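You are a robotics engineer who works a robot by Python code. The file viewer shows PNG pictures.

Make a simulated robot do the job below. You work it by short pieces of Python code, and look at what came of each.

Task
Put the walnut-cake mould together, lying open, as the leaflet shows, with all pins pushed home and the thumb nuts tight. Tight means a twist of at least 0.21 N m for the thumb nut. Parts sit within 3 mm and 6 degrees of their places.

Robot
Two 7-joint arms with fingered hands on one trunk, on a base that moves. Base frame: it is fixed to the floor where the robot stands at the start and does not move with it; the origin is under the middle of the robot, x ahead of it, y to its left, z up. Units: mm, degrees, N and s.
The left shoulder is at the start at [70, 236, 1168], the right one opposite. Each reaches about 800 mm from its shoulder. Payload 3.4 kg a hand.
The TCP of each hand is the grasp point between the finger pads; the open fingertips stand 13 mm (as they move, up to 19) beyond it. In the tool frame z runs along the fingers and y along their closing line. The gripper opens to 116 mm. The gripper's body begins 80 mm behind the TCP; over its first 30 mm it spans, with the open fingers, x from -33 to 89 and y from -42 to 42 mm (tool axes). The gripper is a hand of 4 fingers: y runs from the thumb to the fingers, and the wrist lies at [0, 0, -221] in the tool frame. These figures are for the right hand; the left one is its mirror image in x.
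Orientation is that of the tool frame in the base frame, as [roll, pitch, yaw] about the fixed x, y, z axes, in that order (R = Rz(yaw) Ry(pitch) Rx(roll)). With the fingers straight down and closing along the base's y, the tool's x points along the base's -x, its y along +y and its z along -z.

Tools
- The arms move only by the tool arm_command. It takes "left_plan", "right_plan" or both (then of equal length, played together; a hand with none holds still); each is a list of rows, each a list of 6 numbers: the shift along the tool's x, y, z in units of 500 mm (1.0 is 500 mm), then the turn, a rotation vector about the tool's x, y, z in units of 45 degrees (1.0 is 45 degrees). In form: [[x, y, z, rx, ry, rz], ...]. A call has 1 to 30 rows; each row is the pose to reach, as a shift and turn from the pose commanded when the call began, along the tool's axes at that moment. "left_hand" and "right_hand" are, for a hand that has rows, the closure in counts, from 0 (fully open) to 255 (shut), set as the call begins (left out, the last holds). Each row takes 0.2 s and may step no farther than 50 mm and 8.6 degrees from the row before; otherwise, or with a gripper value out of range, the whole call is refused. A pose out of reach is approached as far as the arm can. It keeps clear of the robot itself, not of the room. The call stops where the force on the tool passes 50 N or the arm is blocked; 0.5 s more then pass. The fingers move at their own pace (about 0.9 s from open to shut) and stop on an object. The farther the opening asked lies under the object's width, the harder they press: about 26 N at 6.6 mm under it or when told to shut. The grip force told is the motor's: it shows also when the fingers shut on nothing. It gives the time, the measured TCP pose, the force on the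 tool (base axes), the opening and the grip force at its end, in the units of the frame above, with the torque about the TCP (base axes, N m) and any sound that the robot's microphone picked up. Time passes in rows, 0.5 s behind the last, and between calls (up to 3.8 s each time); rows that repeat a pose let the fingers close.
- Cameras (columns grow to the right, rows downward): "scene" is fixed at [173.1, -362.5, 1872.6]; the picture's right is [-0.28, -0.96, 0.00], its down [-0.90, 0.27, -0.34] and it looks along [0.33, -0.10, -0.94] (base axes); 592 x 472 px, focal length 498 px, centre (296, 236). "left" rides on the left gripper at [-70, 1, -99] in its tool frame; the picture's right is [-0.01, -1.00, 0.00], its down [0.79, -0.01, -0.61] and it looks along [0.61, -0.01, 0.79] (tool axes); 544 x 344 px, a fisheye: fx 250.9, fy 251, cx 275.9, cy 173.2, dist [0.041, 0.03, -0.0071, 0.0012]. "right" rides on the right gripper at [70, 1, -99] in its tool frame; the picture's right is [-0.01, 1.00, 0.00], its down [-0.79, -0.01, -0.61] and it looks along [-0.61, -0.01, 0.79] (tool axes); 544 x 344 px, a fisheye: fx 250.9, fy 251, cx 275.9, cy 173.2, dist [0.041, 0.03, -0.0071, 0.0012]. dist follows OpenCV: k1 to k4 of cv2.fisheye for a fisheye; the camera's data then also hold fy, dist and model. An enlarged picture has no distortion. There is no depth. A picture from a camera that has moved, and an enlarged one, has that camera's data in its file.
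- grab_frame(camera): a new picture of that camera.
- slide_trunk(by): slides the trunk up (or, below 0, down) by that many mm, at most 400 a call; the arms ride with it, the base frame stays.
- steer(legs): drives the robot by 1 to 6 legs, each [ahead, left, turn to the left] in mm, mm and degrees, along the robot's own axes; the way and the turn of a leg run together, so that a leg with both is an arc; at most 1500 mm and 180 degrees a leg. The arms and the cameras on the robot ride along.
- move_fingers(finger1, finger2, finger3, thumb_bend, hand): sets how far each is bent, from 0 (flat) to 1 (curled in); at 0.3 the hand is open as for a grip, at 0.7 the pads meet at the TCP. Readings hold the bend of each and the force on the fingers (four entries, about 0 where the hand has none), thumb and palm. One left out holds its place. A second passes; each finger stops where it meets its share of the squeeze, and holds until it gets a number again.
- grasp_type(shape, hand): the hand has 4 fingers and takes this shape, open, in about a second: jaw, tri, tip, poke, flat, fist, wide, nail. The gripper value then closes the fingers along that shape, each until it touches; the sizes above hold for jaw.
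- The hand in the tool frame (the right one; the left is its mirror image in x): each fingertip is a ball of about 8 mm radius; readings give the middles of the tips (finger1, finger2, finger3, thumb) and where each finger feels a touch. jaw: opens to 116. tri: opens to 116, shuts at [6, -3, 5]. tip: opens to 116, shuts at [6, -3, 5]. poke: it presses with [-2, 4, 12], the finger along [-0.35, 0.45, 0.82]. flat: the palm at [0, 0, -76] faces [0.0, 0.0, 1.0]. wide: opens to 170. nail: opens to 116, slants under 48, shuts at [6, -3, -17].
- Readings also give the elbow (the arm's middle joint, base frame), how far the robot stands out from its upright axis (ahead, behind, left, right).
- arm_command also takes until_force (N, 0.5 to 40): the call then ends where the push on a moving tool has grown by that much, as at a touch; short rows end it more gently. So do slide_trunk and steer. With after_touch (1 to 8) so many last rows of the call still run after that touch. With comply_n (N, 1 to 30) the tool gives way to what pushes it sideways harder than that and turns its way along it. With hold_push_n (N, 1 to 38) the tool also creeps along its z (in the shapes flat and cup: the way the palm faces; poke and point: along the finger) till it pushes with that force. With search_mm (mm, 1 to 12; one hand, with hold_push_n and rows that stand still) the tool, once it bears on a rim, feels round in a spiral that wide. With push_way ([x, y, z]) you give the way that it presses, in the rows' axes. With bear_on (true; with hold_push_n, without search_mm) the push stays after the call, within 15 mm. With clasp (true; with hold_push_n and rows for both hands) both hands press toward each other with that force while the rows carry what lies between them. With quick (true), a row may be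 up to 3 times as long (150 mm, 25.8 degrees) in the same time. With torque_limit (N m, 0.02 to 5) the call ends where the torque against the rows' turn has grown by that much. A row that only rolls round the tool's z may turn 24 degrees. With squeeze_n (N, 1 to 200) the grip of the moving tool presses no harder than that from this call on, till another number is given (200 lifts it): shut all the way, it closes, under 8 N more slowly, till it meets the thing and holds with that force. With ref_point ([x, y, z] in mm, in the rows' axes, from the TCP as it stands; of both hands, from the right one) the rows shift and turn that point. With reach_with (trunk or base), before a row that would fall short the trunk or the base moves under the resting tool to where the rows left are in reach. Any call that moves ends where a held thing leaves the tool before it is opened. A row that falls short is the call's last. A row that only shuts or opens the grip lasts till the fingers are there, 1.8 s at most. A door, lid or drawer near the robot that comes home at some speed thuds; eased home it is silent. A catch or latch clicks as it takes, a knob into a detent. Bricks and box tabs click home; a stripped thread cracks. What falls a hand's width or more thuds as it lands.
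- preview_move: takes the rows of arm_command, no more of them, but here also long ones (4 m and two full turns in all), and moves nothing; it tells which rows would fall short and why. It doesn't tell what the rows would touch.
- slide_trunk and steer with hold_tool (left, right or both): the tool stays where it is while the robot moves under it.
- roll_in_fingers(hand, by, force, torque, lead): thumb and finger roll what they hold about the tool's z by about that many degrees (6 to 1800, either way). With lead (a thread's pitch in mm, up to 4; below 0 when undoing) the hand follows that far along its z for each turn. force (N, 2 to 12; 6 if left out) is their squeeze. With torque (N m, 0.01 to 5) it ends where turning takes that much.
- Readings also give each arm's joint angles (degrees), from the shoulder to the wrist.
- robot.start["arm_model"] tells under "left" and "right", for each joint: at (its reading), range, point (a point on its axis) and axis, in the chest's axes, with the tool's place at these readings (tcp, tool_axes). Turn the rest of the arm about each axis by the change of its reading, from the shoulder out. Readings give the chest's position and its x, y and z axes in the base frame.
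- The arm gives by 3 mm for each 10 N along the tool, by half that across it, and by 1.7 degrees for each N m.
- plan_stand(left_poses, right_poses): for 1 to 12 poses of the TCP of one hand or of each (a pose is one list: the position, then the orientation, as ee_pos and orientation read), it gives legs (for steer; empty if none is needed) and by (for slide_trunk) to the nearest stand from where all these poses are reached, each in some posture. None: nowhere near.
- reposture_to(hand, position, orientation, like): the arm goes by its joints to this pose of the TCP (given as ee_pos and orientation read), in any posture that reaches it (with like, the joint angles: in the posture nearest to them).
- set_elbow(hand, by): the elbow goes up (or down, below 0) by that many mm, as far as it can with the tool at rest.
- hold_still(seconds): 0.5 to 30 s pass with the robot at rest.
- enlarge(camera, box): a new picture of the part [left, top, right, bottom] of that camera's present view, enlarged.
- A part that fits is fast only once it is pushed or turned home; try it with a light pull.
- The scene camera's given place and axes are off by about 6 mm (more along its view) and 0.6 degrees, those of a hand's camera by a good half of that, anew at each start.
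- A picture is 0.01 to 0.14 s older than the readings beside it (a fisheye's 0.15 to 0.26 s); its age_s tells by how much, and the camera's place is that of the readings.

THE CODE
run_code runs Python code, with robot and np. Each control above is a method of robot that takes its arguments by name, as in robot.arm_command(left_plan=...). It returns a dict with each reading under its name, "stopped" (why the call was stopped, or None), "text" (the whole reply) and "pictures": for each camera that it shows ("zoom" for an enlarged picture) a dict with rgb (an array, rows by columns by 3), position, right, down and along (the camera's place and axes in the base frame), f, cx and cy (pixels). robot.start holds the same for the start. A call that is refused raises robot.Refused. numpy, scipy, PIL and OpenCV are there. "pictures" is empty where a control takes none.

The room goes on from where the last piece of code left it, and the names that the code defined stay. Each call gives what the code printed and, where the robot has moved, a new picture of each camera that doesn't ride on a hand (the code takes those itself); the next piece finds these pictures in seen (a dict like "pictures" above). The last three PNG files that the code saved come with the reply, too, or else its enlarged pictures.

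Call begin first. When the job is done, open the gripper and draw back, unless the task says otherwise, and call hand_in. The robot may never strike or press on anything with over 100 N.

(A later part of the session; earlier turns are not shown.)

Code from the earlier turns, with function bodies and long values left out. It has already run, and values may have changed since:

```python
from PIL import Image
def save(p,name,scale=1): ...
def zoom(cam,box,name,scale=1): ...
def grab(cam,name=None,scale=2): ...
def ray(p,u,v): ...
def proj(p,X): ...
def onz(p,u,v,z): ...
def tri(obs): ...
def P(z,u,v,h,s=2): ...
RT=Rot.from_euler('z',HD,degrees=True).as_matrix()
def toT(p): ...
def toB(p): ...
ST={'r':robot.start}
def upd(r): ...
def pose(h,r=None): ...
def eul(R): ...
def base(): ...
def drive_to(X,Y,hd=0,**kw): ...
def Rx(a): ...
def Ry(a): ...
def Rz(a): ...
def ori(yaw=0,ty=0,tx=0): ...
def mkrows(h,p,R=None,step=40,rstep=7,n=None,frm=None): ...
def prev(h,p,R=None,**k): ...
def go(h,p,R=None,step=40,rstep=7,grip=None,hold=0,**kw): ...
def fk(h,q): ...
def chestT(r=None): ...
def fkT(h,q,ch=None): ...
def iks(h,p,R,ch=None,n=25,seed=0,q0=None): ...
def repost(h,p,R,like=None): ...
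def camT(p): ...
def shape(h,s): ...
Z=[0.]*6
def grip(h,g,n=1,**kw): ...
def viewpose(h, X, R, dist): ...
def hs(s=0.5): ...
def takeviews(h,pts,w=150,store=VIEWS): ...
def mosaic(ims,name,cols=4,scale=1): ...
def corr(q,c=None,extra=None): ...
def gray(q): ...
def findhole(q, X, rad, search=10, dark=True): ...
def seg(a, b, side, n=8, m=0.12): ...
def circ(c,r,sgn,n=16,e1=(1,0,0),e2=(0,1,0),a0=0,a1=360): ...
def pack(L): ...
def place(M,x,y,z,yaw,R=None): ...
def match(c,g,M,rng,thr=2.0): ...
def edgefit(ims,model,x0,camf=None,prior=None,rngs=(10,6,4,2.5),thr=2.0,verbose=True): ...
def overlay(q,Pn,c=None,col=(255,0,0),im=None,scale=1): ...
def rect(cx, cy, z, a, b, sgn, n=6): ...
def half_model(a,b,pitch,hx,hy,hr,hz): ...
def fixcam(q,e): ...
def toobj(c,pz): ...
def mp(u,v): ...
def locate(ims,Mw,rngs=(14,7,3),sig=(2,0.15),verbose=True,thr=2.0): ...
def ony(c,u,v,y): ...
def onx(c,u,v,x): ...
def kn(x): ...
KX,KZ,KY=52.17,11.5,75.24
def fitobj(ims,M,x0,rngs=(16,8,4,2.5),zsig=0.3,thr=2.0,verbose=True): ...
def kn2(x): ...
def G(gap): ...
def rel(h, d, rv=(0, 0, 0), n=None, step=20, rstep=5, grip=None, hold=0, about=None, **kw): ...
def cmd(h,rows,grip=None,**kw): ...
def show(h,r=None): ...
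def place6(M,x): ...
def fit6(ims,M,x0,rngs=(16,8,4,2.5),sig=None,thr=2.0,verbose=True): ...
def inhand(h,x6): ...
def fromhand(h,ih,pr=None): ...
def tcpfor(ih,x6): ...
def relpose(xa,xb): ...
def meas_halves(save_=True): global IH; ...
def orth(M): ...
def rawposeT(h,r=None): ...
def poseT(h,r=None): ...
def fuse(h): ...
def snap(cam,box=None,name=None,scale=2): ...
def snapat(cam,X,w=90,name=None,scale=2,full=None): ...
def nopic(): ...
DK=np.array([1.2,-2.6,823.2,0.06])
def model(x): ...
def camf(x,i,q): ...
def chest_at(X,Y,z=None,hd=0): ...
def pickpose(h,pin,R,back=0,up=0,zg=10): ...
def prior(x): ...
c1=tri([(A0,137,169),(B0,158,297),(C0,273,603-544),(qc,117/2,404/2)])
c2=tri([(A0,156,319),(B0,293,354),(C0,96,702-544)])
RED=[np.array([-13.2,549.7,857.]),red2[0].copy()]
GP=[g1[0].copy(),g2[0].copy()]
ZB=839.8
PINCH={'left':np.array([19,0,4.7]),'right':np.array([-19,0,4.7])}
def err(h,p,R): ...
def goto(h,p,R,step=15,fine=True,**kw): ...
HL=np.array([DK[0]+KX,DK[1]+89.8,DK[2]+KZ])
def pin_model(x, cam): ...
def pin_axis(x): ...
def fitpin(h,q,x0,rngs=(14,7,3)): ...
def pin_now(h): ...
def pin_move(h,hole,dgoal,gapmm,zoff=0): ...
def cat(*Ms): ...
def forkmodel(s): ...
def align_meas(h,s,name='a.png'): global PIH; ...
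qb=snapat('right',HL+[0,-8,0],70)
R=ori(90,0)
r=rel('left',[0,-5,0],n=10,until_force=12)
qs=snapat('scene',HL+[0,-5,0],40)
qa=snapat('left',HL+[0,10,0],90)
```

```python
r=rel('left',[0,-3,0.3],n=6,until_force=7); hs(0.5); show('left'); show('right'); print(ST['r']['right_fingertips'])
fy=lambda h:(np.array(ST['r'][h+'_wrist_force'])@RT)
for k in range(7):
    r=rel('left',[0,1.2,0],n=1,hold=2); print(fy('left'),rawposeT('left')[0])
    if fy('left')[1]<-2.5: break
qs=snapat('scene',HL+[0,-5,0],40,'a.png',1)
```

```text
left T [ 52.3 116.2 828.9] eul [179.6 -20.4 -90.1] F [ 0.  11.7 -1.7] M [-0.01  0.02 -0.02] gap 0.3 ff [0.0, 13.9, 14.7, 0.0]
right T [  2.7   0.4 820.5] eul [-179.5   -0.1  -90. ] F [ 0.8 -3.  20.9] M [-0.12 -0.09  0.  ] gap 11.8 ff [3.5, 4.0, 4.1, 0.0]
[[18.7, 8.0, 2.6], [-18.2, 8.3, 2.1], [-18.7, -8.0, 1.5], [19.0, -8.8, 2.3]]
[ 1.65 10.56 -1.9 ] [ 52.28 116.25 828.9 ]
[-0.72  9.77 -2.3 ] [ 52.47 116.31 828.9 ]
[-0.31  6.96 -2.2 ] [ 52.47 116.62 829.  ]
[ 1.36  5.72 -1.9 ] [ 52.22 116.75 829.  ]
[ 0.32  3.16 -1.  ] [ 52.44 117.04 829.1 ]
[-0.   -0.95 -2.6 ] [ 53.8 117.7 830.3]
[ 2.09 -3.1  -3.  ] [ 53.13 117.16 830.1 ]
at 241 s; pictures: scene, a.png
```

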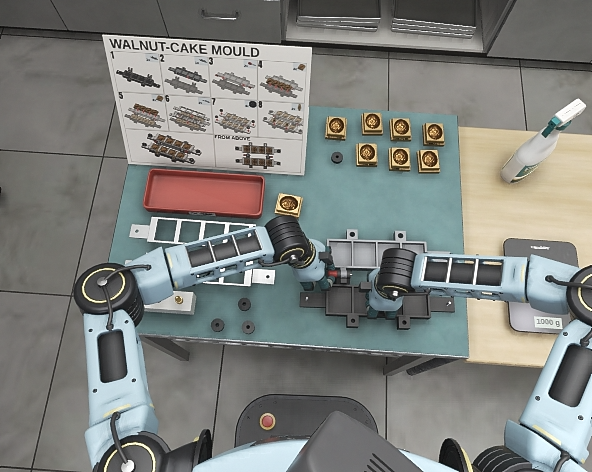

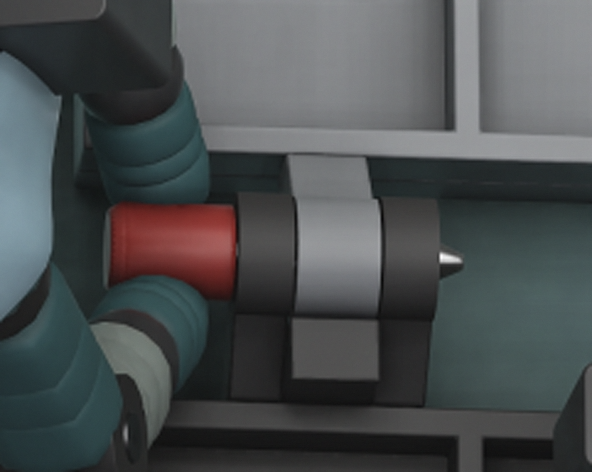

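```python
ims=[]
for k in range(3):
    r=rel('left',[0,1.2,0.3],n=1,hold=3); print(fy('left'),rawposeT('left')[0])
    ims.append(snapat('scene',HL+[0,-5,0],40)['rgb'][150:350])
    if fy('left')[1]<-6: break
mosaic(ims,'a.png',1,1)
```

```text
[ 0.09 -2.18 -3.3 ] [ 53.67 119.03 829.6 ]
[ 1.55 -3.7  -5.6 ] [ 53.45 119.38 829.9 ]
[ 0.82 -3.73 -5.1 ] [ 52.35 120.48 829.5 ]
at 243 s; pictures: scene, a.png
```

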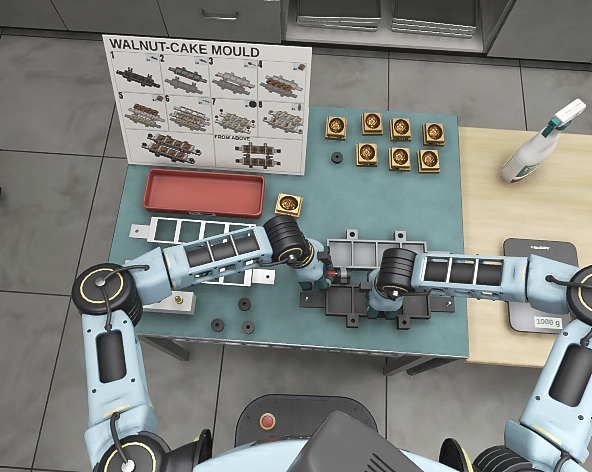

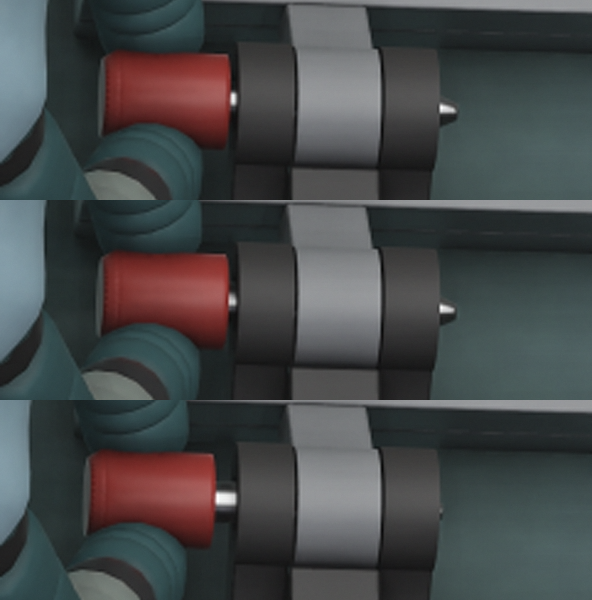

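```python
r=cmd('left',[Z]*3,255,squeeze_n=26); show('left')
rel('left',[0,-1,-2.0],n=2,hold=2); show('left')
ims=[]
for k in range(12):
    r=rel('left',[0,-1.6,0],n=2,hold=2); F=fy('left'); print(F,rawposeT('left')[0],fy('right'))
    if F[1]>5: ims.append(snapat('scene',HL+[0,-5,0],40)['rgb'][180:320])
    if F[1]>21: break
mosaic(ims,'a.png',2,1)
```

```text
left T [ 52.2 120.5 829.3] eul [179.6 -20.5 -90.2] F [ 0.9 -3.7 -5.7] M [0.12 0.02 0.03] gap 0.2 ff [0.1, 21.9, 22.8, 0.1]
left T [ 53.  120.7 829.3] eul [179.6 -20.4 -90.4] F [ 0.8 -1.  -1.7] M [0.02 0.04 0.03] gap 0.2 ff [0.1, 22.6, 24.0, 0.1]
[ 0.98  0.22 -0.1 ] [ 52.79 119.15 829.2 ] [-0.85  2.56 19.1 ]
[ 1.17  0.28 -0.4 ] [ 53.17 116.43 828.9 ] [-0.57  2.66 19.5 ]
[0.95 2.85 0.4 ] [ 52.91 115.93 828.7 ] [-0.79  0.47 19.9 ]
[-0.63  5.38 -1.  ] [ 53.07 116.4  828.4 ] [ 0.1   0.35 19.5 ]
[1.46 8.6  0.6 ] [ 52.94 116.15 828.4 ] [-1.04 -1.93 19.6 ]
[-1.89 12.65  1.7 ] [ 53.26 115.52 828.9 ] [-0.13 -3.1  19.6 ]
[-0.78 15.97  0.6 ] [ 53.1  115.36 828.9 ] [ 1.23 -2.75 18.7 ]
[-0.81 21.12  1.  ] [ 52.72 114.6  828.7 ] [ 0.31 -3.48 19.4 ]
at 253 s; pictures: scene, a.png
```

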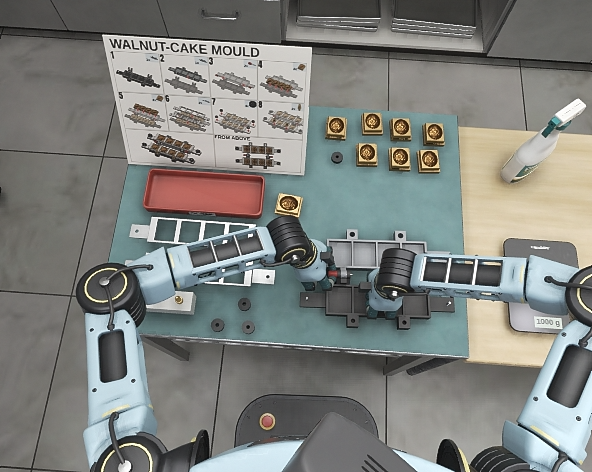

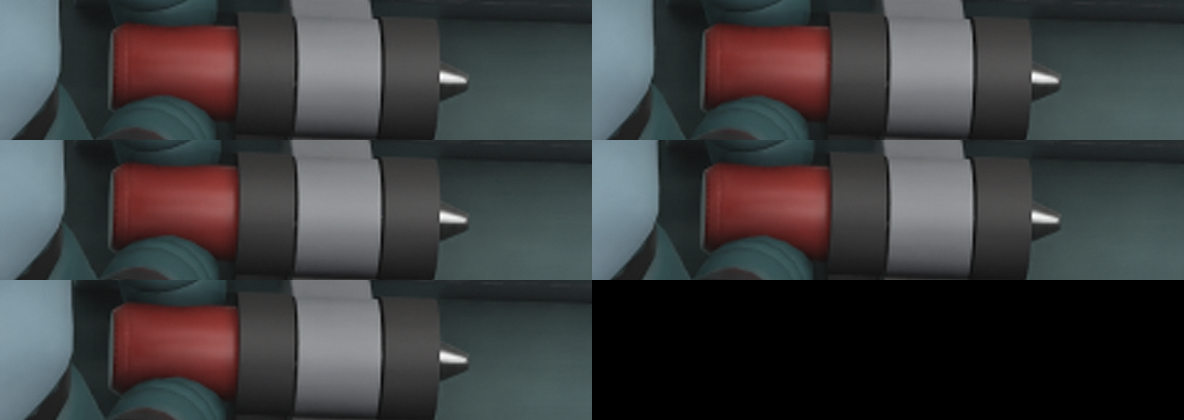

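```python
ims=[]
for k in range(9):
    r=rel('left',[0,1.6,0],n=2,hold=2); F=fy('left'); print(F,rawposeT('left')[0])
    if F[1]<1.5: ims.append(snapat('scene',HL+[0,-5,0],40)['rgb'][180:320])
    if F[1]<-5 or len(ims)>=3: break
mosaic(ims,'a.png',2,1)
```

```text
[-1.32 15.37  1.8 ] [ 52.69 114.7  828.6 ]
[ 0.45 11.32 -1.5 ] [ 52.6  114.98 828.8 ]
[-1.39  8.6  -1.5 ] [ 52.75 115.14 828.9 ]
[-0.98  6.74 -1.4 ] [ 54.05 115.67 828.8 ]
[ 0.16  3.64 -0.4 ] [ 54.05 115.99 828.8 ]
[ 0.28  0.09 -1.7 ] [ 52.98 117.   828.4 ]
[-0.54 -0.6  -0.4 ] [ 54.08 118.74 828.4 ]
[ 0.92 -0.54 -0.4 ] [ 53.61 119.53 828.2 ]
at 260 s; pictures: scene, a.png
```

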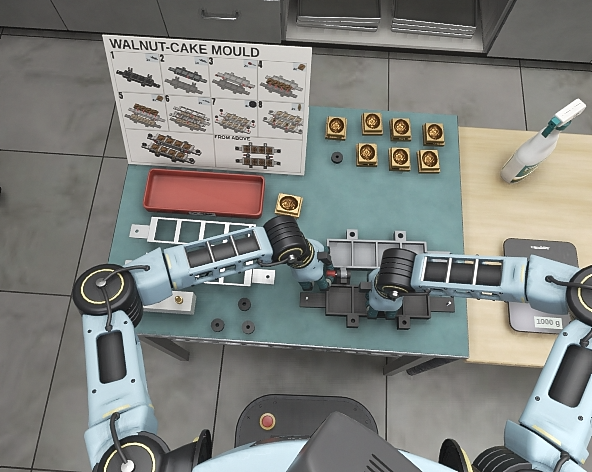

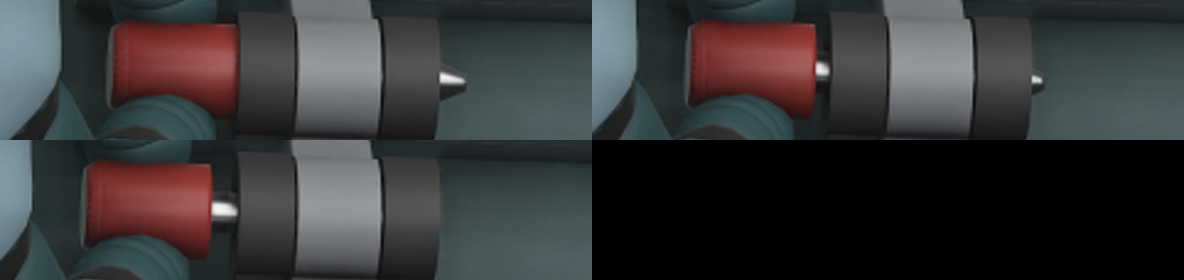

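```python
for k in range(8):
    r=rel('left',[0,-1.3,0.1],n=2,hold=2); F=fy('left')
    if F[1]>3: break
print(F)
r=cmd('left',[Z]*4,G(27),squeeze_n=200); hs(0.5); show('left')
i1=snapat('scene',HL+[0,-5,0],40)['rgb'][120:380]
rel('left',[0,8,25],n=5); rel('left',[0,30,100],n=5)
rel('right',[0,0,20],n=5); rel('right',[0,-20,90],n=4); hs(0.5)
i2=snapat('scene',HL+[0,-5,0],40)['rgb'][120:380]
mosaic([i1,i2],'a.png',2,1); show('left'); show('right')
```

```text
[-0.91  3.38 -1.4 ]
left T [ 53.3 113.8 829.6] eul [179.6 -20.8 -90.2] F [-0.3  0.4  3. ] M [-0.06  0.06 -0.02] gap 26.5 ff [0.1, 2.6, 0.1, 0.0]
left T [ 54.2 151.9 954.3] eul [179.6 -20.6 -90.3] F [0.2 0.5 0.1] M [ 0.   -0.01 -0.01] gap 26.4 ff [0.0, 0.0, 0.1, 0.1]
right T [  1.6 -24.  924.3] eul [-180.     0.   -90.1] F [-0.4  0.1 -0.2] M [-0.01 -0.    0.  ] gap 10.3 ff [0.0, 0.0, 0.1, 0.0]
at 272 s; pictures: scene, a.png
```

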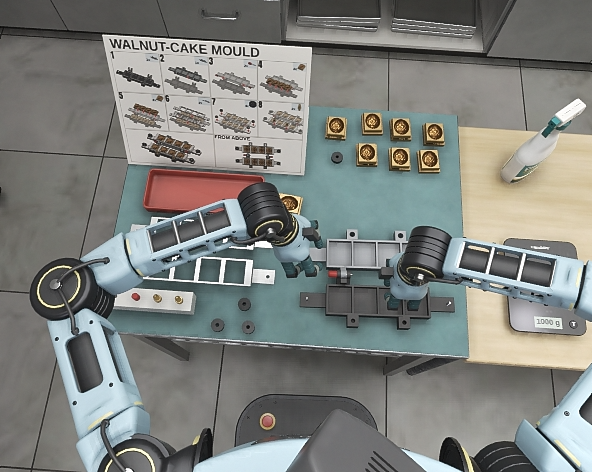

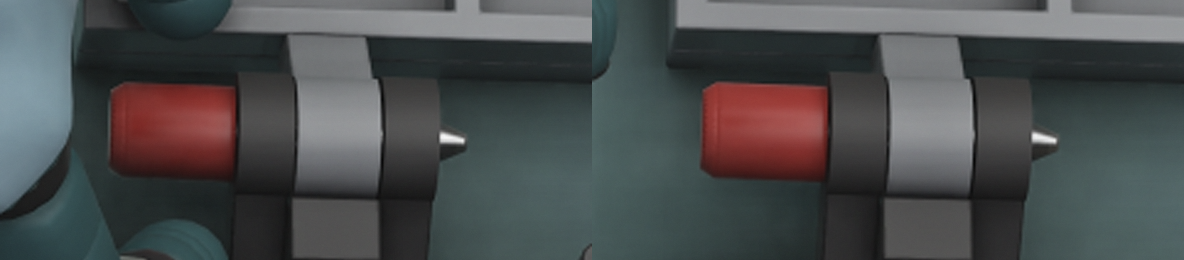

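```python
go('left',[-30,400,1040],ori(30,0),grip=0)
go('right',[-30,-40,1040],ori(150,0),grip=0)
r=drive_to(-600,125); r=drive_to(-600,490)
RPR=ori(180,70)
p=pickpose('right',RED[1],RPR,80,40)
p1=np.array([-90,480,1030.]); R1=ori(180,60)
for pp,RR in ((p1,R1),(p,RPR),(pickpose('right',RED[1],RPR),RPR)):
    print(pp)
    for x in iks('right',pp,RR,n=12)[:4]: print(round(x[0]),x[1].round(),x[2].round())
show('right'); print(ST['r']['right_joint angles'])
```

```text
base (array([-603.54,  125.4 ]), -0.10000000000000142) None
base (array([-598.1 ,  489.22]), -0.10000000000000142) None
[ -90.  480. 1030.]
23 [ 116.   15. -117.  121. -138.   81.   28.] [-282.  210. 1282.]
17 [ 100.   21. -104.  121. -147.   90.   16.] [-269.  184. 1214.]
14 [ 18.  -9. -42. 121. 148.  91. -61.] [-428.  317.  928.]
13 [ 106.   19. -110.  121.   37.  -86. -159.] [-272.  192. 1242.]
[-88.27 504.64 936.62]
24 [ 18.   7. -58. 110. 140.  76. -31.] [-433.  248.  920.]
22 [  7.  -1. -49. 110. -47. -67. 140.] [-478.  283.  908.]
13 [ -1. -10. -42. 110. 128.  59. -48.] [-517.  321.  909.]
13 [  79.   13. -111.  110.    4.  -94. -159.] [-266.  219. 1114.]
[-13.09 504.64 869.26]
19 [ 15.  -4. -44.  87. -47. -53. 150.] [-440.  293.  919.]
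17 [ 13.  -6. -41.  87. 131.  51. -33.] [-449.  304.  918.]
16 [ 35.   9. -68.  87. 148.  67. -11.] [-366.  237.  957.]
15 [  73.    9. -113.   87.   -1.  -77. -157.] [-273.  238. 1084.]
right T [-242.   325.7 1039. ] eul [-179.8    0.2  -30.1] F [ 0.2 -0.2  0.5] M [-0.02  0.    0.03] gap 116.1 ff [0.0, 0.0, 0.0, 0.0]
[123.0, 54.1, -107.2, 127.4, -68.9, 86.6, 9.8]
at 281 s; pictures: scene
```

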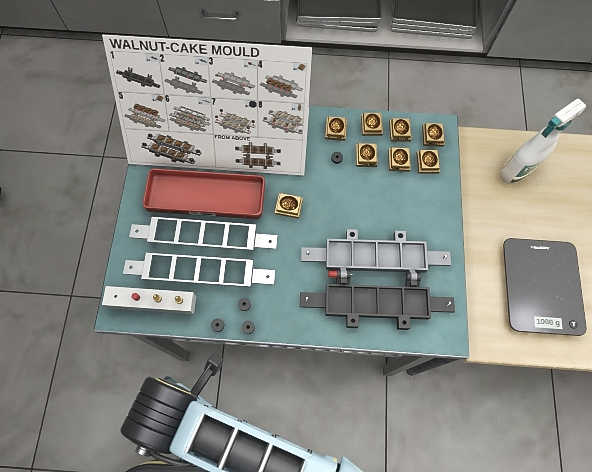

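```python
r=repost('right',[-95,490,1000],ori(180,65),[20,0,-52,118,142,85,-45])
t=prev('right',p,RPR); print(t.split('\n')[0])
if 'every row' in t:
    go('right',p,RPR,grip=G(27))
    p2=pickpose('right',RED[1],RPR,35,8)
    r=go('right',p2,RPR,step=15); hs(0.7); show('right'); print(r['right_joint angles'],toT(r['right_elbow']))
    q=snapat('right',RED[1]-[0,10,8],130)
    pts=np.array([RED[1],GP[0],GP[1],c1[0],c2[0]])
    ring=pack(circ(RED[1]-[0,0,1],7,0,24)+circ(np.r_[RED[1][:2],ZB],7,0,24))[0]
    Image.fromarray(overlay(q,np.r_[pts,ring],col=(0,255,0),scale=1.5)).save('a.png')
    print(prev('right',pickpose('right',RED[1],RPR),RPR).split('\n')[0])
```

```text
repost None [41.4, 14.3, -66.6, 119.2, 163.9, 96.4, -25.3]
right T [ -95.2  489.8 1001. ] eul [-179.6  -64.9   -0.3] F [ 0.3 -0.9  0.4] M [-0.    0.01  0.02] gap 116.1 ff [0.0, 0.0, 0.1, 0.1]
every row is in reach
right T [-45.7 503.8 890.1] eul [-179.6  -69.9   -0.3] F [ 0.2 -0.5  0.7] M [ 0.01  0.   -0.04] gap 26.4 ff [0.0, 0.0, 0.0, 0.0]
[31.7, 11.4, -68.2, 96.5, 147.3, 73.3, -14.7] [-380.41  222.92  951.4 ]
every row is in reach
at 289 s; pictures: scene, a.png
```

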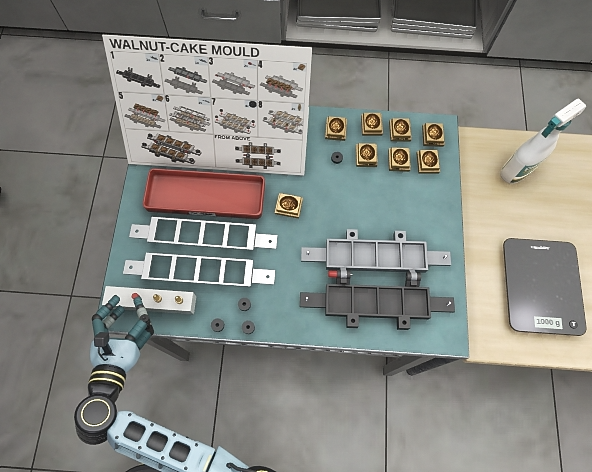

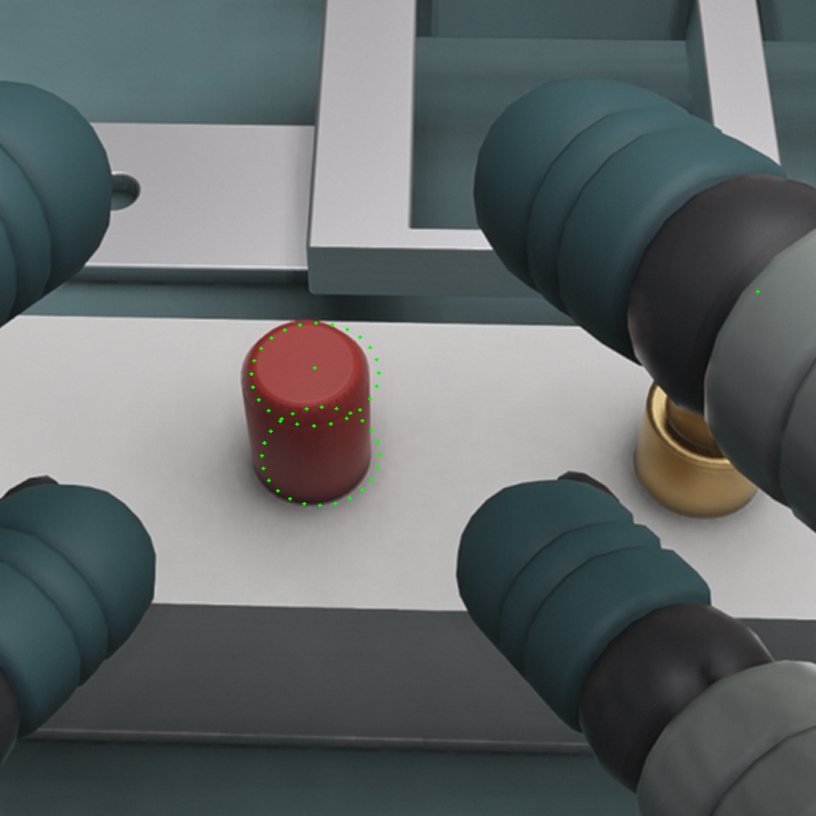

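```python
RED[1]=RED[1]+[0,0.7,0]
p3=pickpose('right',RED[1],RPR,0,0,10.5)
goto('right',pickpose('right',RED[1],RPR,12,0,10.5),RPR,until_force=4)
goto('right',p3,RPR,step=4,until_force=3); show('right'); print(err('right',p3,RPR))
q=snapat('right',RED[1]-[0,0,8],110,'a.png',1.5)
```

```text
right T [-13.5 506.1 870. ] eul [-179.7  -70.    -0.2] F [-1.2 -0.9 -0.8] M [ 0.03 -0.04 -0.04] gap 26.4 ff [0.0, 0.0, 0.0, 0.0]
(array([ 0.43, -0.74, -0.26]), array([-0.1 , -0.03, -0.05]))
at 293 s; pictures: scene, a.png
```

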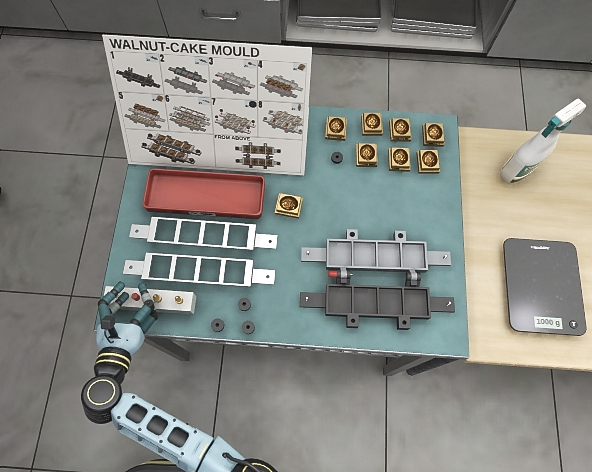

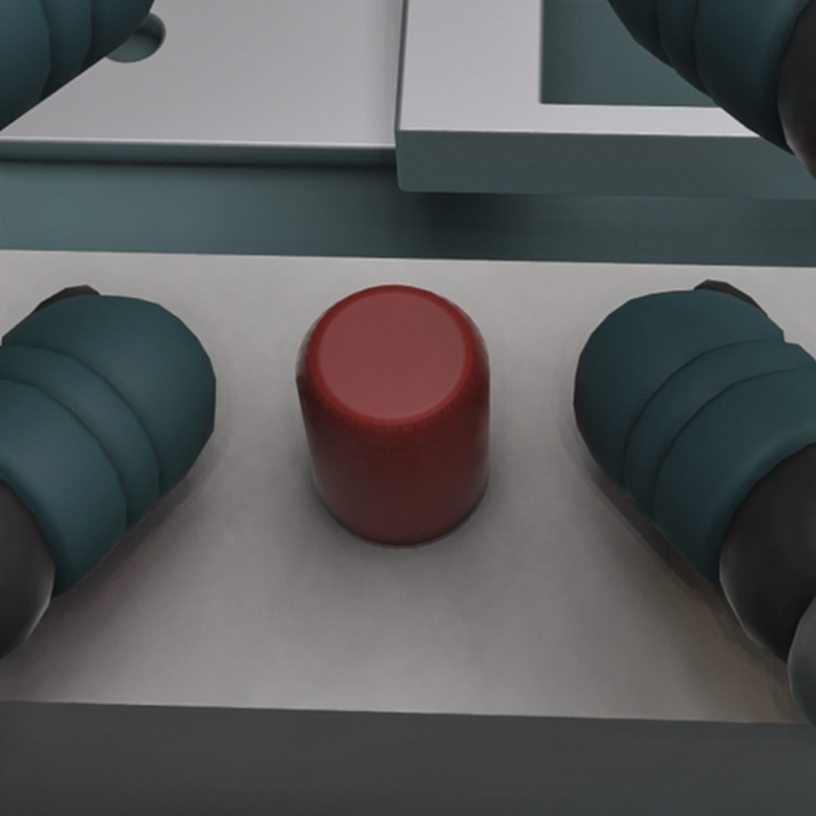

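```python
r=grip('right',255,n=4,squeeze_n=15); hs(0.7); show('right'); print(r['right_fingertips'],r['right_finger forces'])
r=rel('right',[0,0,8],n=4,until_force=8); hs(0.5); show('right')
qb=snapat('right',RED[1],110)
if not r['stopped']:
    r=rel('right',[0,0,42],n=14,until_force=6); hs(0.7); show('right')
p,R=poseT('right'); pc=p+R@PINCH['right']
qa=snapat('right',pc-[0,0,12],90)
mosaic([qb['rgb'],qa['rgb']],'a.png',2,1)
```

```text
right T [-13.2 506.  870.1] eul [-179.7  -69.8   -0.3] F [1.  0.1 0. ] M [ 0.03 -0.04 -0.01] gap 1.8 ff [0.0, 12.9, 12.7, 0.0]
[[18.8, 7.3, 3.0], [-18.7, 12.4, 3.9], [-19.5, -11.9, 3.6], [19.3, -4.2, 2.5]] [0.1, 12.7, 12.7, 0.0, 0.0, 0.0]
right T [-13.1 505.5 877.8] eul [-179.6  -70.    -0.3] F [-0.1  0.2  0.9] M [ 0.   -0.01  0.01] gap 1.8 ff [0.1, 12.9, 12.9, 0.0]
right T [-12.4 506.7 920.4] eul [-179.6  -70.    -0.2] F [ 0.9  0.8 -0.6] M [ 0.01 -0.02 -0.02] gap 1.8 ff [0.0, 12.8, 12.8, 0.0]
at 302 s; pictures: scene, a.png
```

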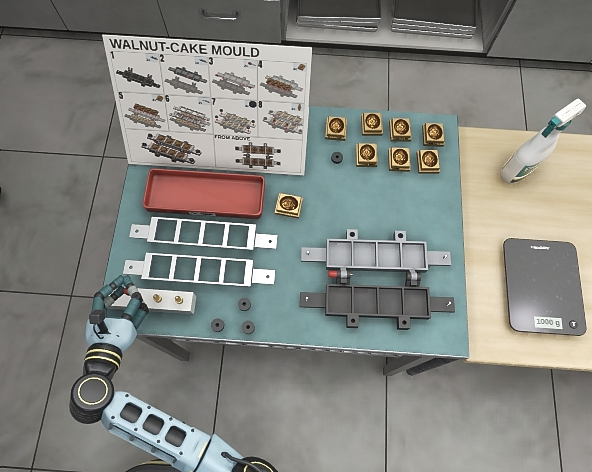

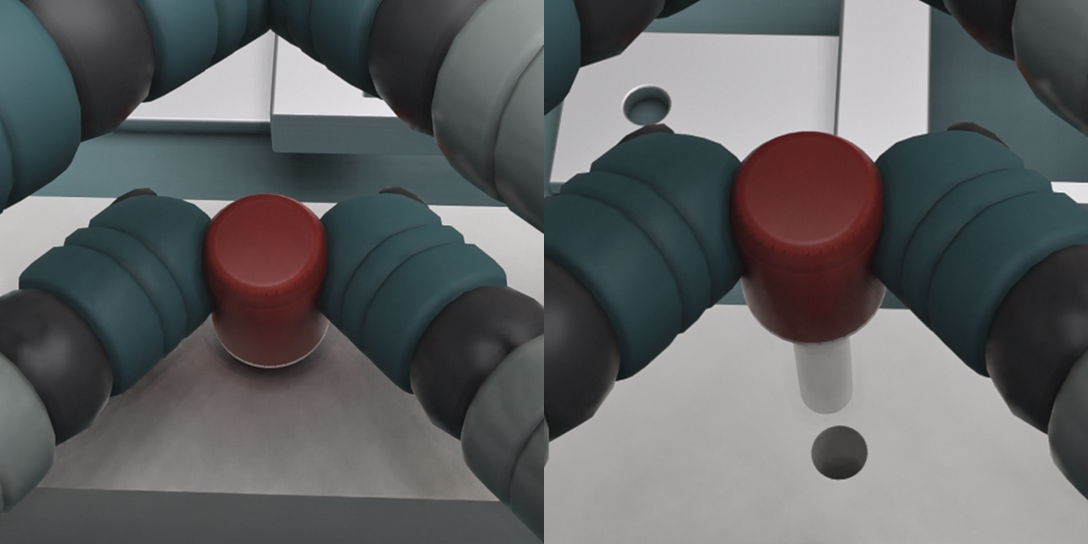

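```python
go('right',[-85,490,1000],ori(180,65),step=25)
RIR=ori(90,-20)
HR=np.array([DK[0]+KX,DK[1]-89.8,DK[2]+KZ])
pI=HR-[0,45,0]-RIR@PINCH['right']
s=iks('right',pI,RIR,chest_at(-390,125),n=8,q0=[90,40,-90,110,-90,80,60])
for x in s: print(round(x[0]),x[1].round(),x[2].round())
r=repost('right',[-190,330,1020],RIR,[95,50,-95,110,-80,70,60])
r=drive_to(-600,125); r=drive_to(-390,125)
r=go('right',pI+[0,-10,70],RIR,step=30); hs(0.7); show('right'); print(r['right_joint angles'],toT(r['right_elbow']))
fuse('right'); p,R=poseT('right'); pc=p+R@PINCH['right']
qa=snapat('right',pc+[0,12,0],90)
x0=np.r_[pc+[0,10.5,1.5],0,0]
xp=fitpin('right',qa,x0,rngs=(18,7,3)); print(x0,xp)
Image.fromarray(overlay(qa,pin_model(xp,corr(qa)['position'])[0],col=(0,255,0),scale=1.5)).save('a.png')
```

```text
44 [ 57.  70. -74. 100. -85.  67.  24.] [-215. -356. 1117.]
29 [  22.   57.  -27.  100. -102.   86.   23.] [-235. -330. 1036.]
8 [-58. 129.  20. 100. -44.  39.   8.] [-154. -316. 1248.]
repost None [94.8, 63.4, -86.5, 119.0, -73.0, 79.3, 55.2]
right T [-190.3  329.9 1019. ] eul [179.8  19.9 -89.9] F [ 0.1 -0.5 -0.4] M [-0.02 -0.05  0.03] gap 1.6 ff [0.0, 12.2, 12.1, 0.1]
base (array([-603.92,  124.96]), -0.40000000000000213) None
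base (array([-392.23,  127.3 ]), -0.10000000000000142) None
right T [  52.1 -167.9  902.8] eul [179.7  19.8 -89.9] F [ 0.1 -0.2  0.7] M [0.05 0.02 0.  ] gap 1.6 ff [0.0, 12.2, 12.2, 0.0]
[80.6, 74.5, -91.4, 103.8, -76.6, 71.3, 25.0] [-221.36 -365.46 1163.5 ]
n 40 med 0.32 inl 0.7
[  52.15 -137.63  906.61    0.      0.  ] [  51.9  -135.26  904.57    0.63    0.86]
at 316 s; pictures: scene, a.png
```

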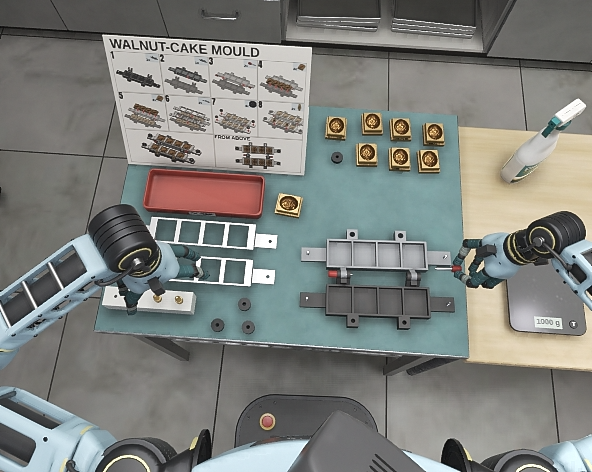

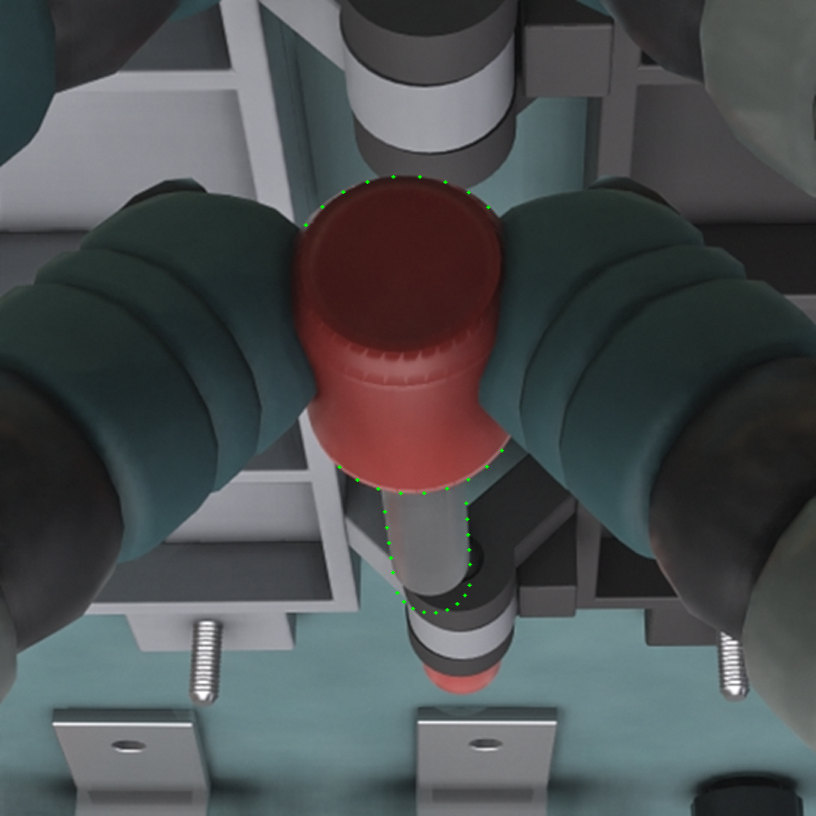

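```python
R=ori(60,10); p=viewpose('left',[53,-115,904],R,270); t=prev('left',p,R).split('\n')[0]; print(p,t)
if 'every row' in t: go('left',p,R)
hs(0.7); print(ST['r']['left_joint angles'])
fuse('right'); p,R=poseT('right'); pc=p+R@PINCH['right']
qa=snapat('right',pc+[0,12,0],90); qb=snapat('left',pc+[0,15,0],70)
xp=fitpin('right',qa,np.r_[pc+[0,10.5,1.],0.6,-2.0],rngs=(6,4,3)); print(pc,xp)
d=pin_axis(xp)
mosaic([overlay(qa,pin_model(xp,corr(qa)['position'])[0],col=(0,255,0),scale=1.5),overlay(qb,[xp[:3],xp[:3]+34*d],col=(0,255,0),scale=1.5)],'a.png',2,1)
```

```text
[ 108.08  -16.19 1000.12] every row is in reach
[90.0, -16.6, -80.8, 40.2, -88.2, 91.4, 27.3]
n 42 med 0.2 inl 0.88
[  52.93 -149.25  904.91] [  52.62 -138.79  905.36    0.28   -1.79]
at 320 s; pictures: scene, a.png
```

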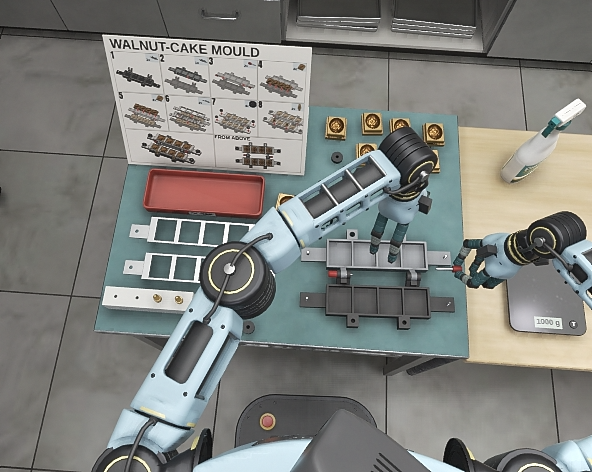

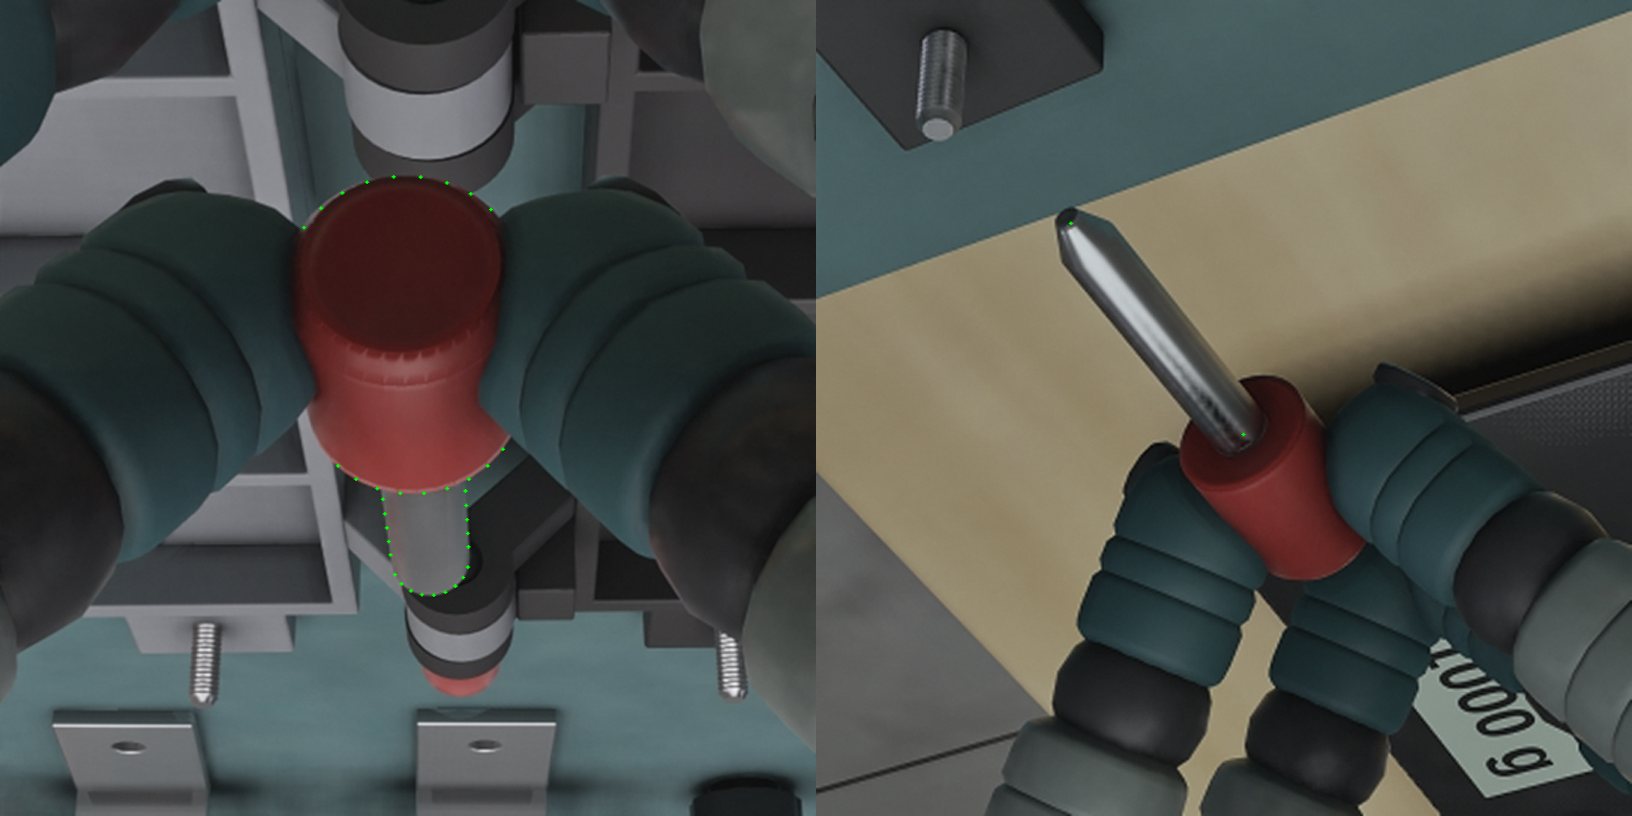

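```python
p,R=poseT('right'); PIH=(R.T@(xp[:3]+[0,0.3,-0.15]-p),R.T@pin_axis(xp)); print(PIH)
dg=Rz(DK[3])@np.array([0,1.,0])
dd,rv,c=pin_move('right',HR,dg,6,12); print(dd,rv)
rel('right',dd,rv,about=c,step=15); hs(0.6); fuse('right')
dd,rv,c=pin_move('right',HR,dg,5); print(dd,rv)
rel('right',dd,rv,about=c,step=3,until_force=3); hs(0.7); fuse('right'); show('right')
hole,ax,c2_,d2_=align_meas('right',-1)
```

```text
(array([-29.21,   0.28,   8.11]), array([-0.93,  0.  ,  0.37]))
[  0.79   6.09 -58.51] [ 1.79  0.   -0.22]
[  0.09  -0.44 -11.28] [0.13 0.   0.16]
right T [  54.3 -161.1  831.7] eul [-179.9   21.8  -90.1] F [0.4 0.3 0.3] M [-0.02  0.02  0.  ] gap 1.6 ff [0.0, 12.2, 12.2, 0.0]
n 189 med 0.22 inl 0.71
n 42 med 0.17 inl 0.86
dark [  0.46  -3.71 823.3   -0.03   0.01   0.18] pin0 [  54.04 -130.99  835.02    0.03   -0.1 ] pin [  54.11 -131.04  835.1     0.25   -0.12]
head - hole [  1.19 -37.71   0.27] tip - hole [ 1.04 -3.71  0.19] (stored: [ 1.1  -3.65  0.12] )
at 324 s; pictures: scene, a.png
```

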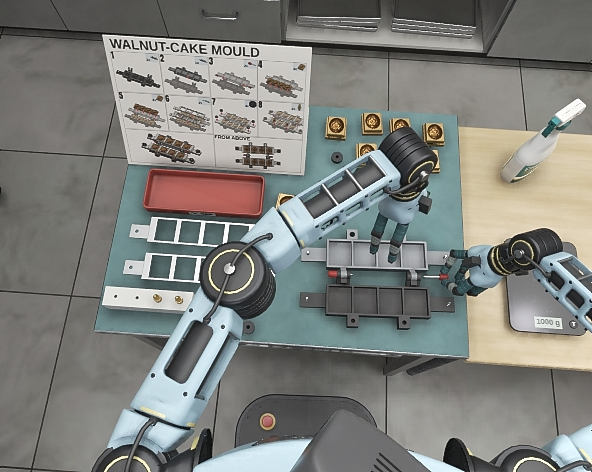

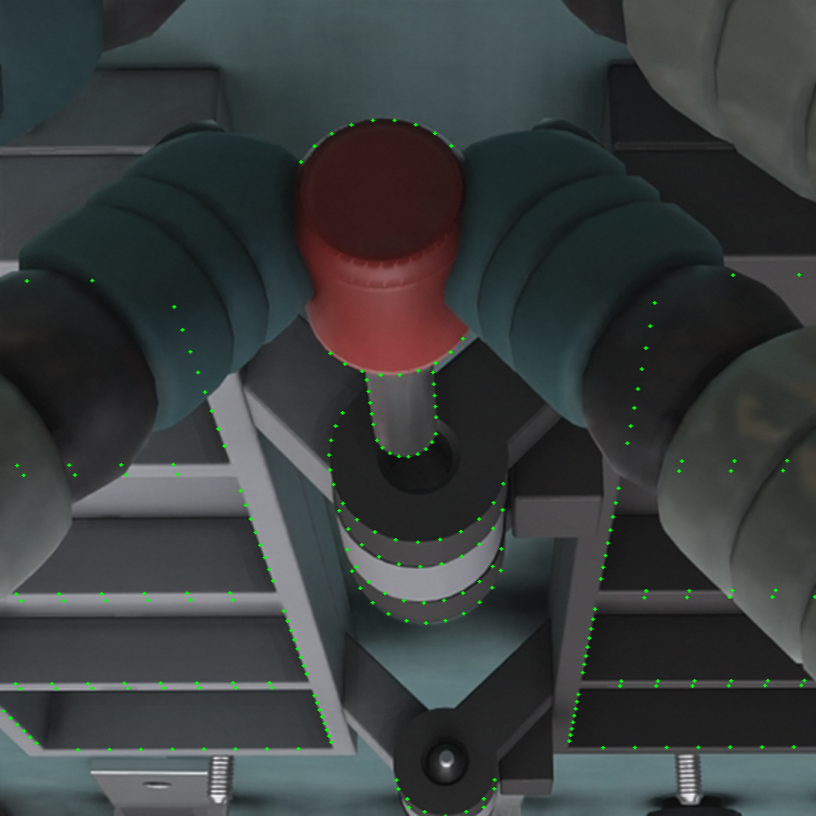

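```python
rel('right',[-1.0,1.5,-0.1],n=2); hs(0.6)
hole,ax,c2_,d2_=align_meas('right',-1)
e=c2_+34*d2_-hole
if abs(e[0])<1 and abs(e[2])<1:
    r=rel('right',[-e[0]*0.7,17,-e[2]*0.7],n=17,until_force=3); hs(0.7); show('right')
    hole,ax,c2_,d2_=align_meas('right',-1)
```

```text
n 191 med 0.27 inl 0.72
n 42 med 0.15 inl 0.95
dark [  1.01  -3.68 822.64  -0.05   0.09   0.2 ] pin0 [  53.36 -129.18  834.16    0.1    -0.15] pin [  53.3  -129.2   834.67    0.13   -0.17]
head - hole [ -0.21 -35.92   0.54] tip - hole [-0.29 -1.92  0.44] (stored: [-0.21 -1.89 -0.06] )
right T [  54.  -142.9  830.8] eul [-179.9   21.7  -90. ] F [-0.2  0.3 -1. ] M [ 0.    0.   -0.02] gap 1.6 ff [0.1, 12.3, 12.2, 0.1]
n 148 med 0.34 inl 0.76
n 33 med 0.28 inl 0.88
dark [  1.04  -2.54 823.01   0.12   0.54   0.11] pin0 [  53.69 -112.73  834.06    0.1    -0.15] pin [  53.68 -112.61  834.29    0.35   -1.78]
head - hole [  0.2  -20.34   0.47] tip - hole [-0.01 13.64 -0.59] (stored: [ 0.15 13.53  0.14] )
at 331 s; pictures: scene, a.png
```

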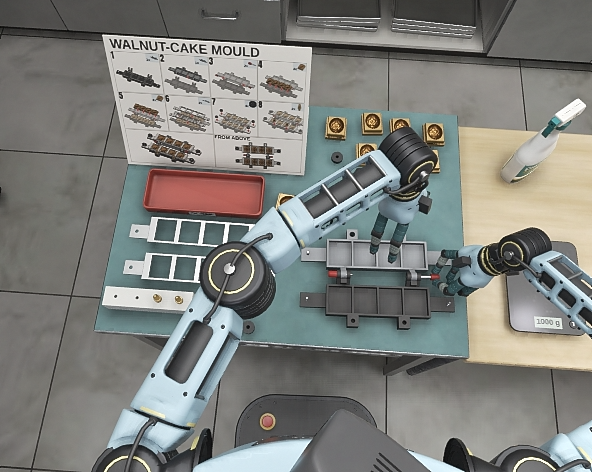

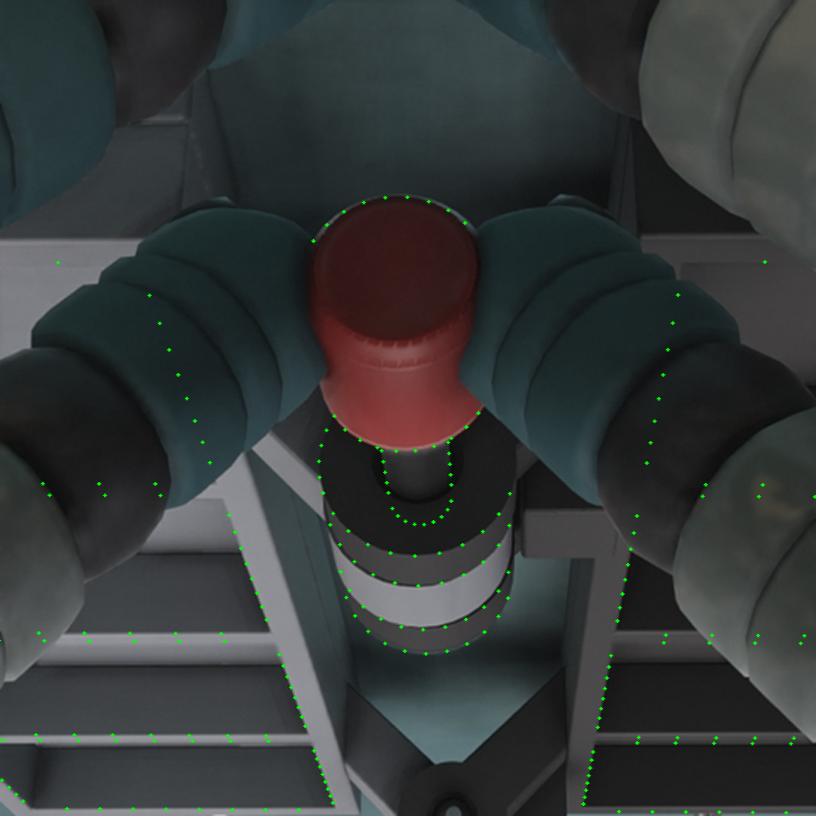

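```python
r=rel('right',[-0.2,19,-0.3],n=19,until_force=3); hs(0.5); show('right')
for k in range(7):
    r=rel('right',[0,1.2,0],n=2,hold=2); F=fy('right'); print(F,rawposeT('right')[0])
    if F[1]<-4.5: break
qb=snapat('left',HR+[0,8,0],70)
qs=snapat('scene',HR+[0,5,0],40)
mosaic([qb['rgb'],qs['rgb']],'a.png',2,1)
```

```text
right T [  52.8 -123.9  831.7] eul [-179.9   21.7  -90. ] F [ 0.8 -0.1 -1.7] M [-0.02 -0.01  0.  ] gap 1.6 ff [0.0, 12.1, 12.4, 0.0]
[ 0.25 -1.08 -1.2 ] [  53.81 -122.79  831.5 ]
[ 0.54 -0.66 -1.4 ] [  53.59 -122.76  829.9 ]
[-0.85 -1.87 -1.7 ] [  52.77 -121.24  831.6 ]
[ 0.25 -3.92 -2.8 ] [  52.83 -121.12  831.9 ]
[ 0.25 -5.19 -2.6 ] [  52.74 -120.83  831.7 ]
at 340 s; pictures: scene, a.png
```

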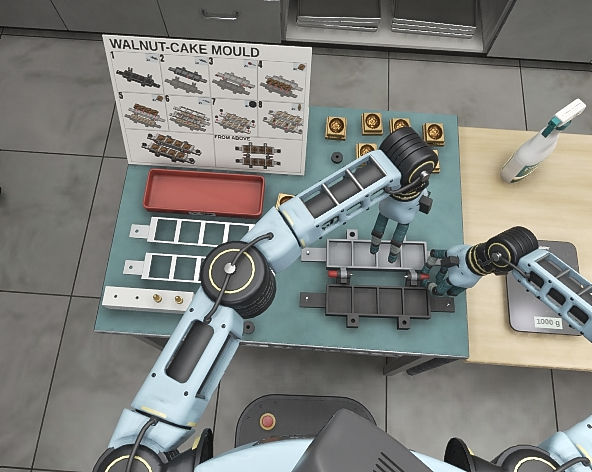

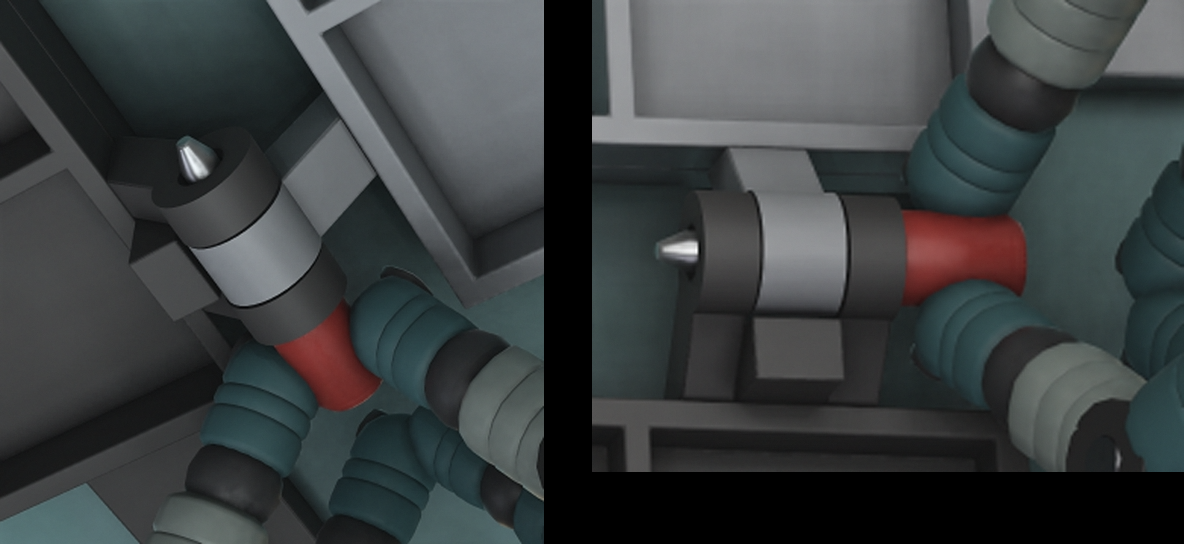

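```python
rel('right',[0,-1.0,0],n=1,hold=1); print(fy('right'))
r=cmd('right',[Z]*4,G(24),squeeze_n=200); hs(0.5); show('right')
rel('right',[0,-6,25],n=5); rel('right',[0,-20,70],n=5); hs(0.5)
i2=snapat('scene',HR+[0,5,0],40)['rgb']
go('left',[-30,400,1040],ori(30,0),grip=0)
R=ori(180,20); p=viewpose('right',[53,0,834],R,230); go('right',[p[0],-100,950],ori(135,0),grip=0); go('right',p,R); hs(0.6)
i3=snapat('right',[53,-80,834],70)['rgb']; i4=snapat('right',[53,80,834],70)['rgb']
mosaic([i2,i3,i4],'a.png',3,1)
```

```text
[ 0.41 -4.08 -1.6 ]
right T [  52.7 -121.1  831.7] eul [-179.9   21.8  -90.2] F [-0.3  0.4 -0.4] M [ 0.    0.05 -0.02] gap 24.5 ff [0.1, 0.1, 0.1, 0.1]
at 356 s; pictures: scene, a.png
```

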